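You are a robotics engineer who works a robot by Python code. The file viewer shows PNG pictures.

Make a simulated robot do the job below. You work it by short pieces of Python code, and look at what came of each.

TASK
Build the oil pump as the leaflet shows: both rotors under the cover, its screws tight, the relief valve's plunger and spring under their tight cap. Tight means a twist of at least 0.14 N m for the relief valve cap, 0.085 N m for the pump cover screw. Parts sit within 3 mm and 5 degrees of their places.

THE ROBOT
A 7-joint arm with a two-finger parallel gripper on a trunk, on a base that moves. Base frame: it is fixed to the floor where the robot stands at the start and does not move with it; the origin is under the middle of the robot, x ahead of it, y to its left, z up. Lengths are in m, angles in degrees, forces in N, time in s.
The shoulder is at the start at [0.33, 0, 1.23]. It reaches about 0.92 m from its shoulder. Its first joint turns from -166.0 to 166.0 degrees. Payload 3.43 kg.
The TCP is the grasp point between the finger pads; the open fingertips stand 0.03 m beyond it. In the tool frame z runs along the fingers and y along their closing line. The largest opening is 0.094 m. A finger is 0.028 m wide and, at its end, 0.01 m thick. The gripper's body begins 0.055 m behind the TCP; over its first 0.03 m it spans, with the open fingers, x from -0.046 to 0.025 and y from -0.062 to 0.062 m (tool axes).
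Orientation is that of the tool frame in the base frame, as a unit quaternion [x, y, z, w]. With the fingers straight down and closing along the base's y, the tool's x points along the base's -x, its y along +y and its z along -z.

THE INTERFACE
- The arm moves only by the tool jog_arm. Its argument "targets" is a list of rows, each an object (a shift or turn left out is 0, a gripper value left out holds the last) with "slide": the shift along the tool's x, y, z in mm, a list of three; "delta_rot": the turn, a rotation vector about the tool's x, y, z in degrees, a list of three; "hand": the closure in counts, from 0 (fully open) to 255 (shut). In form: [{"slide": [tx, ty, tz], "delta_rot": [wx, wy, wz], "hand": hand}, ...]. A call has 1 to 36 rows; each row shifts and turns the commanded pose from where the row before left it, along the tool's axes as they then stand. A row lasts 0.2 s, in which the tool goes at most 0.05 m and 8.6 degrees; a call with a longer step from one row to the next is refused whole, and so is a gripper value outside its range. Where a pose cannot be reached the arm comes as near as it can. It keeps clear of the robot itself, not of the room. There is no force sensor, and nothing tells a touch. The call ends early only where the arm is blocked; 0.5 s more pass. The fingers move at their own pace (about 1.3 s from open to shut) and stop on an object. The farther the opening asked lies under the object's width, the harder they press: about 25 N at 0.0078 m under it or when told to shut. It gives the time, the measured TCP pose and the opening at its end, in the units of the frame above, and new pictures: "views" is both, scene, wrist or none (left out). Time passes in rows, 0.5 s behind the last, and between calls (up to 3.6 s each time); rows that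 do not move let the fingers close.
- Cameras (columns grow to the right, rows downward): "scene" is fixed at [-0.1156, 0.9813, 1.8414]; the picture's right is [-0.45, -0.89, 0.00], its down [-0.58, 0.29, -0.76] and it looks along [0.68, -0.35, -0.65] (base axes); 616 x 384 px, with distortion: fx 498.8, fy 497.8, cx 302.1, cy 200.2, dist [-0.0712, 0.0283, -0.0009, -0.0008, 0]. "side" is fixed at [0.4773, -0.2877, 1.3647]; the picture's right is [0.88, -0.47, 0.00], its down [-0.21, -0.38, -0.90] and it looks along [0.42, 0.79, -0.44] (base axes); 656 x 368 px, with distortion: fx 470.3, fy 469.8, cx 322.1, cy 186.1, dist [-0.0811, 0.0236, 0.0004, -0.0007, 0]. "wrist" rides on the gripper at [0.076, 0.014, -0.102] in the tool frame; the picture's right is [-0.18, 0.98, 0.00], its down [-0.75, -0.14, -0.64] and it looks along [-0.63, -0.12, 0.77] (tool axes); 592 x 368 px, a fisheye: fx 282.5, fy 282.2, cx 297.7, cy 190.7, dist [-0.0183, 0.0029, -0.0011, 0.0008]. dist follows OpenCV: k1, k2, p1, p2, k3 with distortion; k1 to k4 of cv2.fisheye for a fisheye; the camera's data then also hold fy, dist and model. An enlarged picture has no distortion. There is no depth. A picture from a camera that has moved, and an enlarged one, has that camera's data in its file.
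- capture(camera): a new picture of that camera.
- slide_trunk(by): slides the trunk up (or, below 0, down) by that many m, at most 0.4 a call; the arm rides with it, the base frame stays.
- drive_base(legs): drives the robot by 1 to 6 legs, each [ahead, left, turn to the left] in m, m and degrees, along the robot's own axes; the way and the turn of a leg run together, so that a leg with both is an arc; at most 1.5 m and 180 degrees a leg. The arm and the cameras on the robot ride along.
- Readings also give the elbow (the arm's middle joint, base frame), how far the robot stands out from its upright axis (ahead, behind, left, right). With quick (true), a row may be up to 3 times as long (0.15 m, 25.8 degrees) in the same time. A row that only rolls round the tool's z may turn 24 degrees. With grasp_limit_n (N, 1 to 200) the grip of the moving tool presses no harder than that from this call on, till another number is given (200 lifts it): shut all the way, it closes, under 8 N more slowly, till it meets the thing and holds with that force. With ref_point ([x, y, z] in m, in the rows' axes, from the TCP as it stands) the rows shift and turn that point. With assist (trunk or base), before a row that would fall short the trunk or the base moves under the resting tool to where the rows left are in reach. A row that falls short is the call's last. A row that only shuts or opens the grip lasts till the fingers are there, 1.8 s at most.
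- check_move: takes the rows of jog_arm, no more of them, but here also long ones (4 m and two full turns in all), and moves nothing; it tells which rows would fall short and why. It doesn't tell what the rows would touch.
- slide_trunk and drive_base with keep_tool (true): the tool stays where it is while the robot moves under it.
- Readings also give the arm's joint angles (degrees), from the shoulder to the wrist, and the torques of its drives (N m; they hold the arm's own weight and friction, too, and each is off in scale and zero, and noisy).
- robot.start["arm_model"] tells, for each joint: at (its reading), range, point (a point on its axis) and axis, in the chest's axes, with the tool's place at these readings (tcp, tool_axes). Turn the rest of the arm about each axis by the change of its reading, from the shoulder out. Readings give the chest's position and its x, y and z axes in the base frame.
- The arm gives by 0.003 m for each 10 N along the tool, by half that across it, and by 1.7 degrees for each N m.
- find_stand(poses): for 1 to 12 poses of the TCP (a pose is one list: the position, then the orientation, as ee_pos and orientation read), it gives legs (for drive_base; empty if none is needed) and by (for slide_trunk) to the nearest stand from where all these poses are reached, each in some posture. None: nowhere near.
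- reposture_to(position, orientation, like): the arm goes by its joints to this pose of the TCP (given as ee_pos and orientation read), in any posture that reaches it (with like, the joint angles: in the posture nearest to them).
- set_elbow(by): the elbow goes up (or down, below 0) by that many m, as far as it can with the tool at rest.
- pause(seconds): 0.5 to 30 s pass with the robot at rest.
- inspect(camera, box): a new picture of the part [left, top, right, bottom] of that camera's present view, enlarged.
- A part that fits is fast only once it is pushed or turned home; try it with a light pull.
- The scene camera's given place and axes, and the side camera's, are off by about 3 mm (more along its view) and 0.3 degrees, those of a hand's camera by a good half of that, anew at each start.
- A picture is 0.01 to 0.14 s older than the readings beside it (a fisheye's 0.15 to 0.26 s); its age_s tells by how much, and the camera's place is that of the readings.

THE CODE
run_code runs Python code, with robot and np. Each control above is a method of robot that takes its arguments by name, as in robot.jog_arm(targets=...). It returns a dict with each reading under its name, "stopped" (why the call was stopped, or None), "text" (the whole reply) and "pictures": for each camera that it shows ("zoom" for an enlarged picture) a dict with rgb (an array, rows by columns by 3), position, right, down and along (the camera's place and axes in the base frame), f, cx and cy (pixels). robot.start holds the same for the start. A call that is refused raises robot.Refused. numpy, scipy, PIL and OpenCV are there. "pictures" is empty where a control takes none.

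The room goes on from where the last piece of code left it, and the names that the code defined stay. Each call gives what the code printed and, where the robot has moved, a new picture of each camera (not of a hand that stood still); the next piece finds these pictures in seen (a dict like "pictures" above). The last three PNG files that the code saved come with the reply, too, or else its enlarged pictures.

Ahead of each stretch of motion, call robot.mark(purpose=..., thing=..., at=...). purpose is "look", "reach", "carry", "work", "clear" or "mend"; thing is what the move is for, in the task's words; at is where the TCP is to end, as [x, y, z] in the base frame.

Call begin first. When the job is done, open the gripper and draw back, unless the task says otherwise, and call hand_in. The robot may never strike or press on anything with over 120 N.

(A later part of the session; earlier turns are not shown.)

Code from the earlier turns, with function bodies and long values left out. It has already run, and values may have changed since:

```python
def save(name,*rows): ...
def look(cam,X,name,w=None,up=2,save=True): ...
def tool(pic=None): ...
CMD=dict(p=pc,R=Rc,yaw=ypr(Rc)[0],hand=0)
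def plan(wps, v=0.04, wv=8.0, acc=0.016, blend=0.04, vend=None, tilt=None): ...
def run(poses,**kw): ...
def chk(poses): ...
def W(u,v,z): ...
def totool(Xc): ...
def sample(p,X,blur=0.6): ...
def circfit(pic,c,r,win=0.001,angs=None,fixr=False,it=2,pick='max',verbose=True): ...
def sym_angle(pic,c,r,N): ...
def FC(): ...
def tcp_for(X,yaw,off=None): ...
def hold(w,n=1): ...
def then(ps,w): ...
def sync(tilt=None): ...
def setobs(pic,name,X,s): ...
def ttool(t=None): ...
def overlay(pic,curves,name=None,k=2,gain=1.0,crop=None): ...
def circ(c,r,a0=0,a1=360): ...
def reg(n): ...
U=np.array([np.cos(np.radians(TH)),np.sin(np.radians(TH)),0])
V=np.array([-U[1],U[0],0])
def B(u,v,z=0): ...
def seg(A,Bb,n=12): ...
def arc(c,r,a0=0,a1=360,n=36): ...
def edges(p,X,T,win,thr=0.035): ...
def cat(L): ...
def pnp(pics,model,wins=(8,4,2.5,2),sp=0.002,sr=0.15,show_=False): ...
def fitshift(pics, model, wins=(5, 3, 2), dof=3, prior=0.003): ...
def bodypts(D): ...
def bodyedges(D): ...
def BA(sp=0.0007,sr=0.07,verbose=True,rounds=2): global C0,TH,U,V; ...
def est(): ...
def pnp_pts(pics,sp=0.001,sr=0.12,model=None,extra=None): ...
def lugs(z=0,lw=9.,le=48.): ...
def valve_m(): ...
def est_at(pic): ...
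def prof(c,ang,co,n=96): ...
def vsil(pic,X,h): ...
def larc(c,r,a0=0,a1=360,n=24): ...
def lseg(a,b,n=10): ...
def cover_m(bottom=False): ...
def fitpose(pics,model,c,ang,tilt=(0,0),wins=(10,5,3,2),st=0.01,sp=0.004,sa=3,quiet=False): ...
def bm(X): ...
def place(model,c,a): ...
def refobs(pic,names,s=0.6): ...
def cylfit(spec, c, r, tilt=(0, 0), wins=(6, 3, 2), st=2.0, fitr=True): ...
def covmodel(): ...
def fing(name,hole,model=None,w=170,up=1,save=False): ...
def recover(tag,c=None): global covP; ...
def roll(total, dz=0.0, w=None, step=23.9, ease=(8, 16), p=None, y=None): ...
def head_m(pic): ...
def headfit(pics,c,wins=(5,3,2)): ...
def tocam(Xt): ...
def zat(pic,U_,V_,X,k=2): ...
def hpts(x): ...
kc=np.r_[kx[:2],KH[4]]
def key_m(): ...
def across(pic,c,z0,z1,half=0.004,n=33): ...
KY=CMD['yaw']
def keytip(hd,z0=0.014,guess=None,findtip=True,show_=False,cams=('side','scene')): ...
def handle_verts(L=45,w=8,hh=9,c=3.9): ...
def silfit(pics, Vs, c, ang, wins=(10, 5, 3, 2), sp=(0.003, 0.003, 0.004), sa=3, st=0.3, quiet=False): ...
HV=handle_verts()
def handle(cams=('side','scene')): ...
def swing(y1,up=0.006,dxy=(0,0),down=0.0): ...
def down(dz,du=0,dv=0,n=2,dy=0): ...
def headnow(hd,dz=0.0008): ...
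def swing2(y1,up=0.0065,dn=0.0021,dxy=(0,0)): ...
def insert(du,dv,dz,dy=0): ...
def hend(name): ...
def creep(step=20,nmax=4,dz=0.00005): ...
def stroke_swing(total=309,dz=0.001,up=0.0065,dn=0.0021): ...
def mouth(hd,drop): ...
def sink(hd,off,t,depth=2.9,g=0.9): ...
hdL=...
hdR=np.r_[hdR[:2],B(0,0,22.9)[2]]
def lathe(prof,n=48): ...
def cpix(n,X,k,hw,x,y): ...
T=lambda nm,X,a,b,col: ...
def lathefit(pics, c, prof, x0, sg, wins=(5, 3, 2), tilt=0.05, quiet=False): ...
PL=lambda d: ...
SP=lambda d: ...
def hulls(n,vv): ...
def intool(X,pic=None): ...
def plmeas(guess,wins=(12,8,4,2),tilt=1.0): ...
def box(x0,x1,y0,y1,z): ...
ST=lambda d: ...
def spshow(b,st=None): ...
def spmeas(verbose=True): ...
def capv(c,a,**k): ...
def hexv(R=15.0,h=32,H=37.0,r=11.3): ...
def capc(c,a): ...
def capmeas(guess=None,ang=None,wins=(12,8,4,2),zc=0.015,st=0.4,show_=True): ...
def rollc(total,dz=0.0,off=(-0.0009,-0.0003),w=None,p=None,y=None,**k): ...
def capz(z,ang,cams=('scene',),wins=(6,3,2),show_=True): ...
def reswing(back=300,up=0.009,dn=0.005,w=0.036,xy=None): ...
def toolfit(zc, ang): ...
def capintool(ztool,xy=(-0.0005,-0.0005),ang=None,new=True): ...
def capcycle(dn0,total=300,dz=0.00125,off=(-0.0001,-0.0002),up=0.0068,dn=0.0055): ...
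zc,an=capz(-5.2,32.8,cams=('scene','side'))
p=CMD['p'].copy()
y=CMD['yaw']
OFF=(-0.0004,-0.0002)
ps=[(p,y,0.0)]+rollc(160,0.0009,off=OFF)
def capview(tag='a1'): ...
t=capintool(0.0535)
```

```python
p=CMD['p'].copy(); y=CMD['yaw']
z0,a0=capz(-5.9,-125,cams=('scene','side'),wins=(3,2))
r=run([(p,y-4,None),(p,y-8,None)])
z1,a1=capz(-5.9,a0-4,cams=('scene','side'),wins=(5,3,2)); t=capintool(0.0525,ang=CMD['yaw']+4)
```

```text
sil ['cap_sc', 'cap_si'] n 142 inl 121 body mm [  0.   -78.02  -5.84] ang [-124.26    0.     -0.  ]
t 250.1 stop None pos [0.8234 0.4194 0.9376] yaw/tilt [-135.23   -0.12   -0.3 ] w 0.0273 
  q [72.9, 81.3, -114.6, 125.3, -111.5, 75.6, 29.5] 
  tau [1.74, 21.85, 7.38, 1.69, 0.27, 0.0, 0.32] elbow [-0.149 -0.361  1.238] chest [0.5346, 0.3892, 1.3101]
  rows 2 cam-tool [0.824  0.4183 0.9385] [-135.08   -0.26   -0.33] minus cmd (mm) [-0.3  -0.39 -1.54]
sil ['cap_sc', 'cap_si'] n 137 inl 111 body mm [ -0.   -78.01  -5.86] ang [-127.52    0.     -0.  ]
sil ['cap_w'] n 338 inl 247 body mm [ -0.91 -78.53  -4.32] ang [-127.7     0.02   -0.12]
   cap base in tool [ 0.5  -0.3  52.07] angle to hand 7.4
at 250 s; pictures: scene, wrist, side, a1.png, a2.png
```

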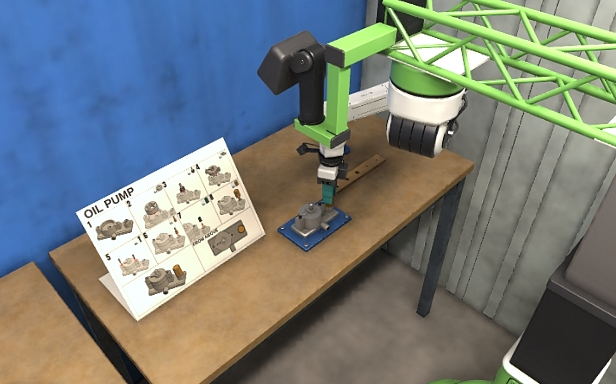

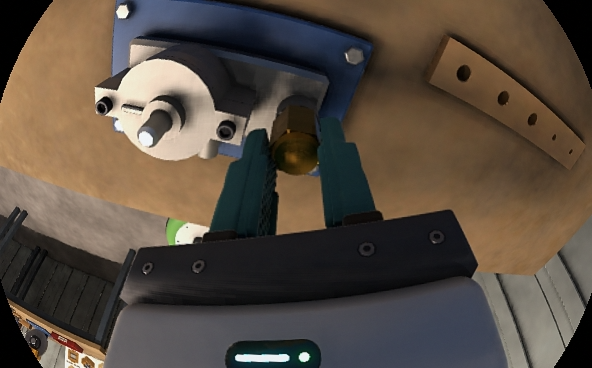

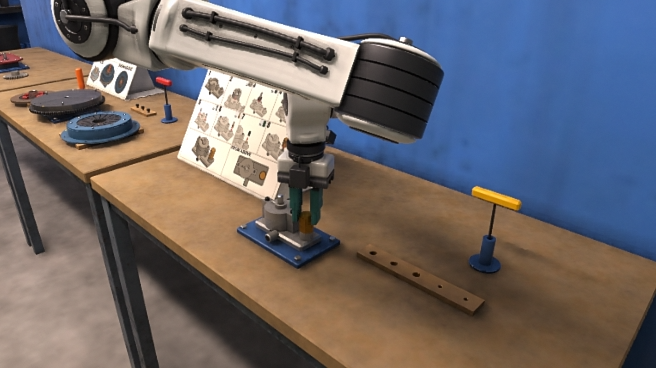

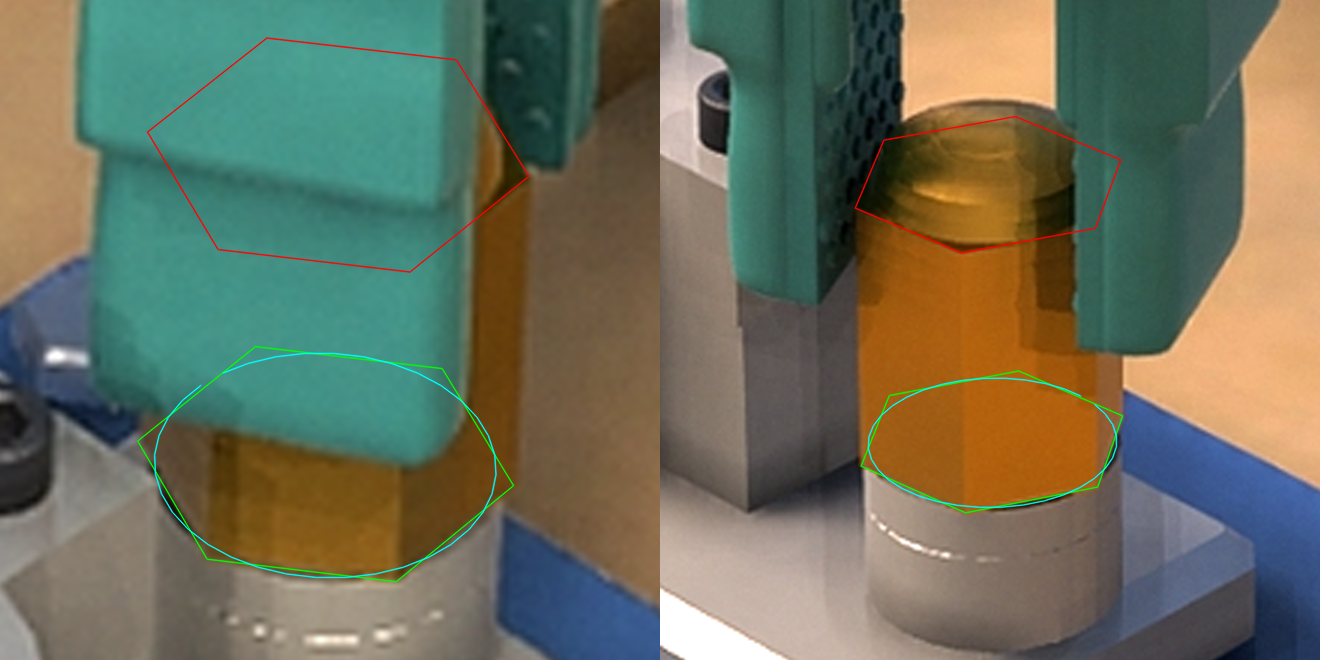

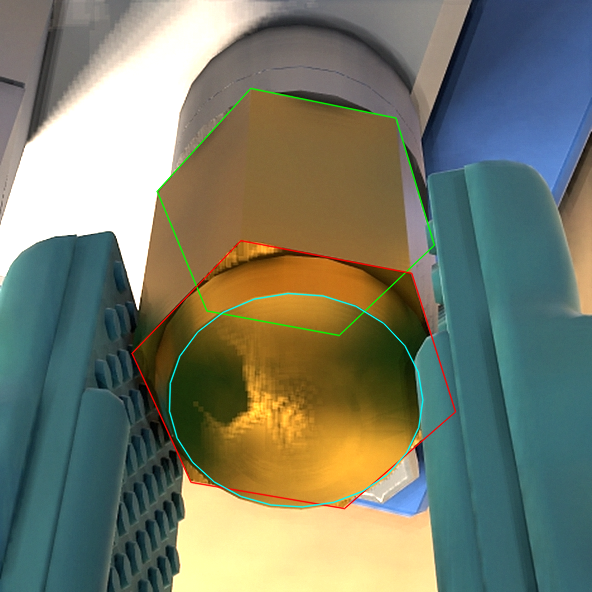

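```python
p=CMD['p'].copy(); y=CMD['yaw']
end=np.r_[p[:2]+(-0.03*U-0.06*V)[:2],1.07]
pre=[(p,y,0.031),(p+[0,0,0.008],y,0.031)]
keep=dict(CMD); CMD.update(p=pre[-1][0])
ps=pre+plan([(np.r_[p[:2],1.01],y,0.05),(end,y,0.094)],v=0.04,blend=0.03)
CMD.update(keep)
print([(np.round(bm(X)-[0,0,30]).tolist(),w) for X,yy,w in ps]); chk(ps)
robot.mark(purpose='clear',thing='relief valve cap',at=[float(a) for a in end])
r=run(then(ps,0.094),grasp_limit_n=200)
look('scene',B(0,-20,5),'f_sc',save=False); look('side',B(0,-20,5),'f_sd',w=120,save=False); look('wrist',B(0,-20,10),'f_w',w=200,save=False)
save('f1',overlay('f_sc',[],k=2,gain=1.3)); save('f2',overlay('f_sd',[],k=2,gain=1.3)); save('f3',overlay('f_w',[],k=1,gain=1.3))
```

```text
[([-0.0, -79.0, 19.0], 0.031), ([-0.0, -79.0, 27.0], 0.031), ([-0.0, -79.0, 42.0], 0.05), ([-1.0, -80.0, 70.0], 0.05), ([-7.0, -93.0, 102.0], 0.094), ([-19.0, -116.0, 126.0], 0.094), ([-27.0, -132.0, 143.0], 0.094), ([-30.0, -139.0, 149.0], 0.094)]
8 every row is in reach
t 252.3 stop None pos [0.8131 0.353  1.0676] yaw/tilt [-135.69   -0.06   -0.15] w 0.0942 
  q [88.0, 94.7, -99.6, 133.8, -93.1, 79.8, 18.5] 
  tau [0.67, 21.08, 6.51, 0.83, 1.4, -0.12, -0.17] elbow [-0.236 -0.385  1.335] chest [0.5347, 0.3891, 1.3103]
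  rows 9 cam-tool [0.8141 0.3524 1.0685] [-135.5    -0.01   -0.22] minus cmd (mm) [ 0.07 -0.08 -1.53]
at 252 s; pictures: scene, wrist, side, f1.png, f2.png, f3.png
```

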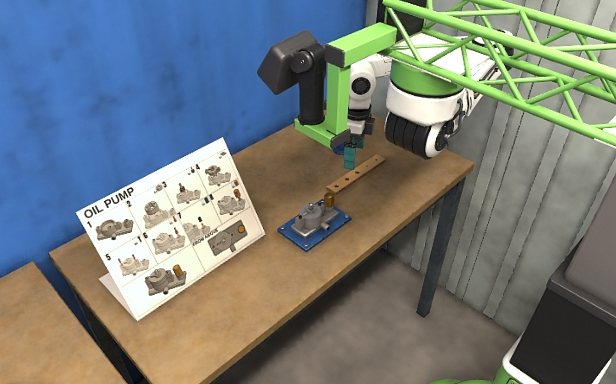

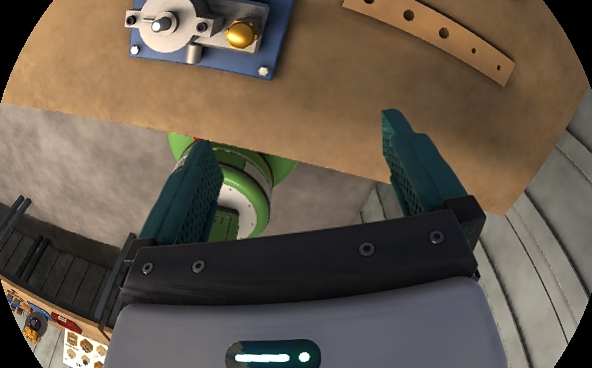

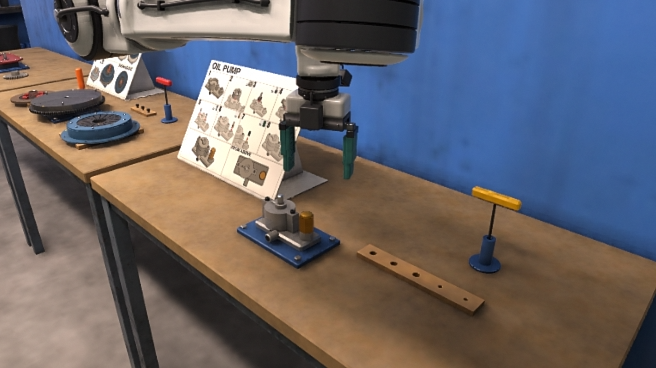

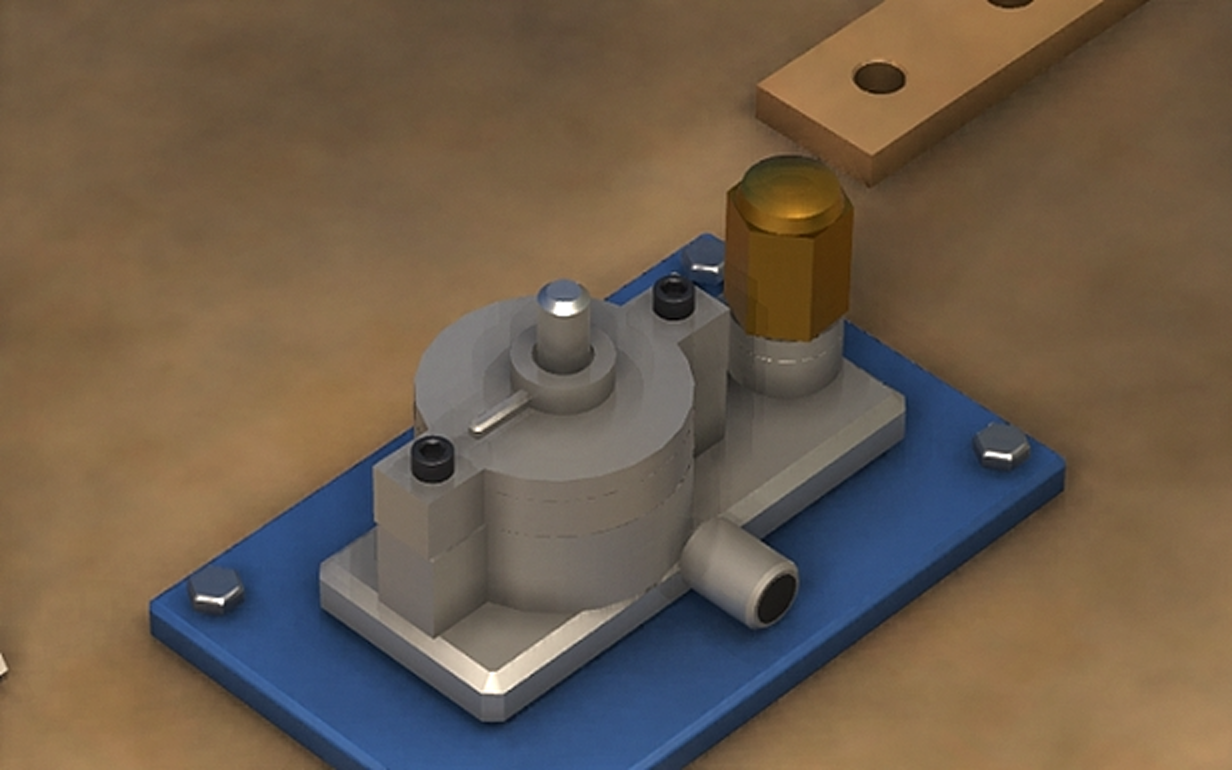

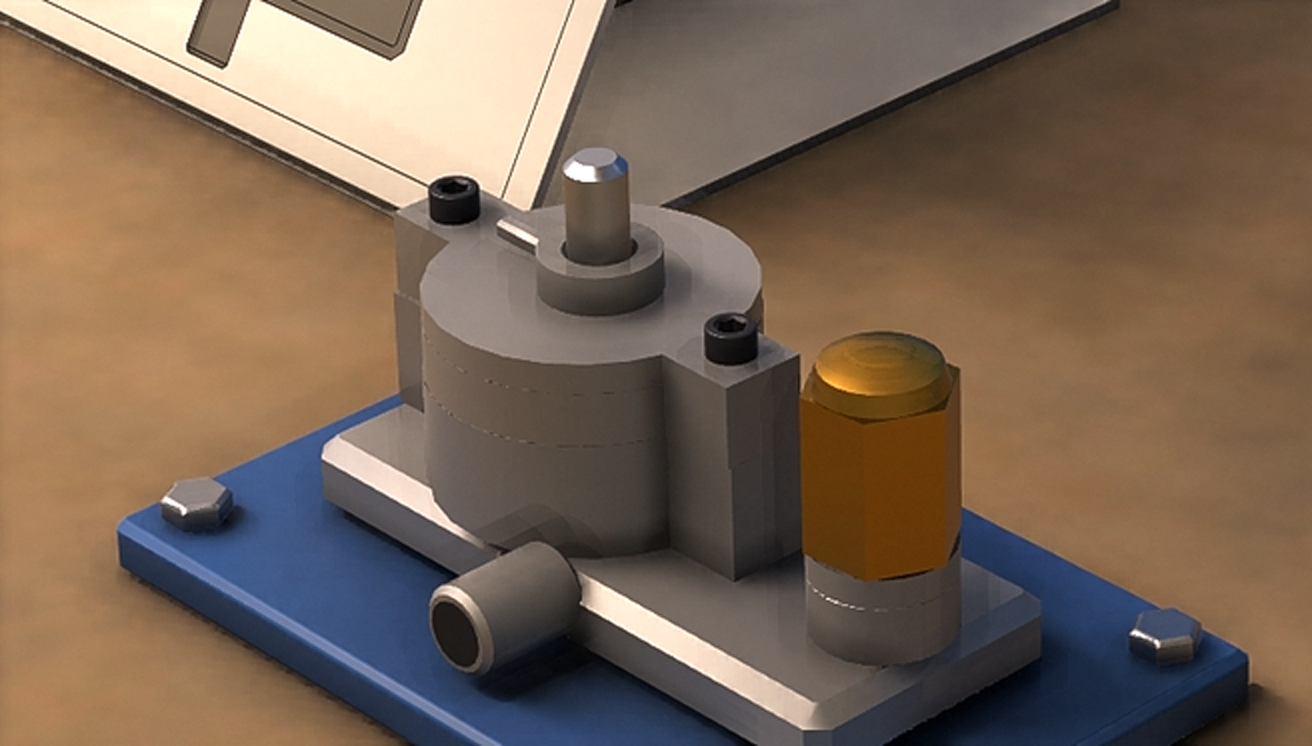

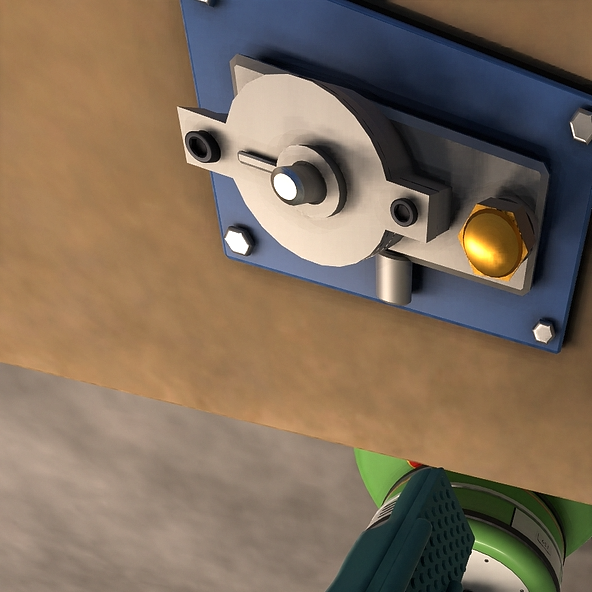

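```python
print('cap',capz(-5.86,-127.5,cams=('scene','side'),wins=(3,2),show_=False))
for hd in (hdR,np.r_[hdL[:2],hdR[2]]): headfit(['f_sc','f_sd'],hd)
try: print(recover('fin'))
except Exception as e: print('cover',e)
look('side',kc,'k_sd',save=False); print(silfit(['k_sd'],HV,kc,KY,sp=(0.001,0.001,0.002),sa=6,st=2), kc, KY)
save('f1',[robot.start['pictures']['side']['rgb'],robot.capture(camera='side')['pictures']['side']['rgb']])
```

```text
sil ['cap_sc', 'cap_si'] n 209 inl 177 body mm [ -0.01 -78.02  -5.79] ang [-127.84    0.     -0.  ]
cap (np.float64(-5.794172136014408), np.float64(-127.83703932771782))
head ['f_sc', 'f_sd'] inl 92 / 96 body mm [ -0.02 -39.06  22.86]
head ['f_sc', 'f_sd'] inl 96 / 96 body mm [-0.05 39.12 22.94]
pose ['cv_sdfin', 'cv_scfin'] n 325 inl 258 c [0.8012 0.4941 0.9077] body mm [ 0.37 -0.1  16.92] ang [16.6 -0.   0. ]
None
sil ['k_sd'] n 230 inl 214 body mm [ 198.25 -359.5    91.95] ang [-71.25  -0.13  -1.  ]
(array([1.099 , 0.2119, 0.9827]), array([-71.2478,  -0.1335,  -1.0049])) [1.1014 0.2116 0.9825] -72.09225506414661
at 252 s; pictures: f1.png
```

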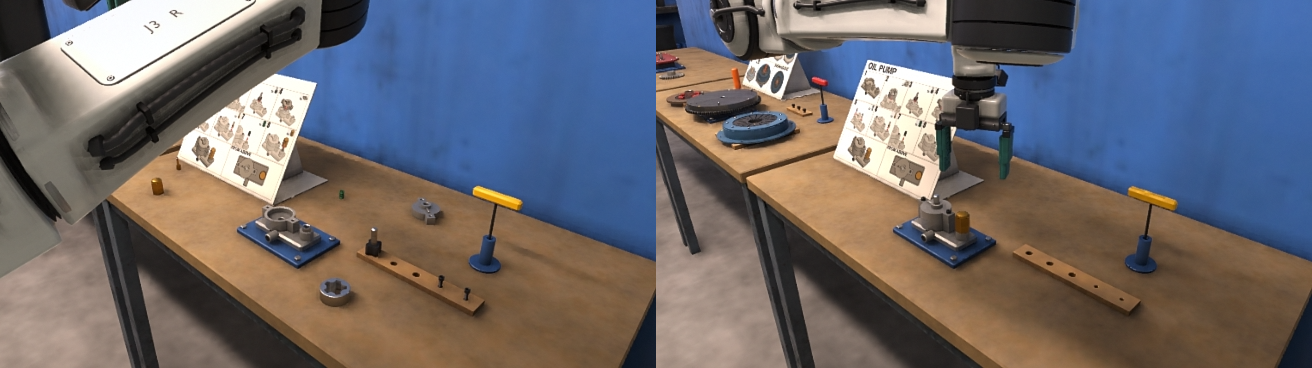

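Request:
hand_in()

```text
Handed in.
```

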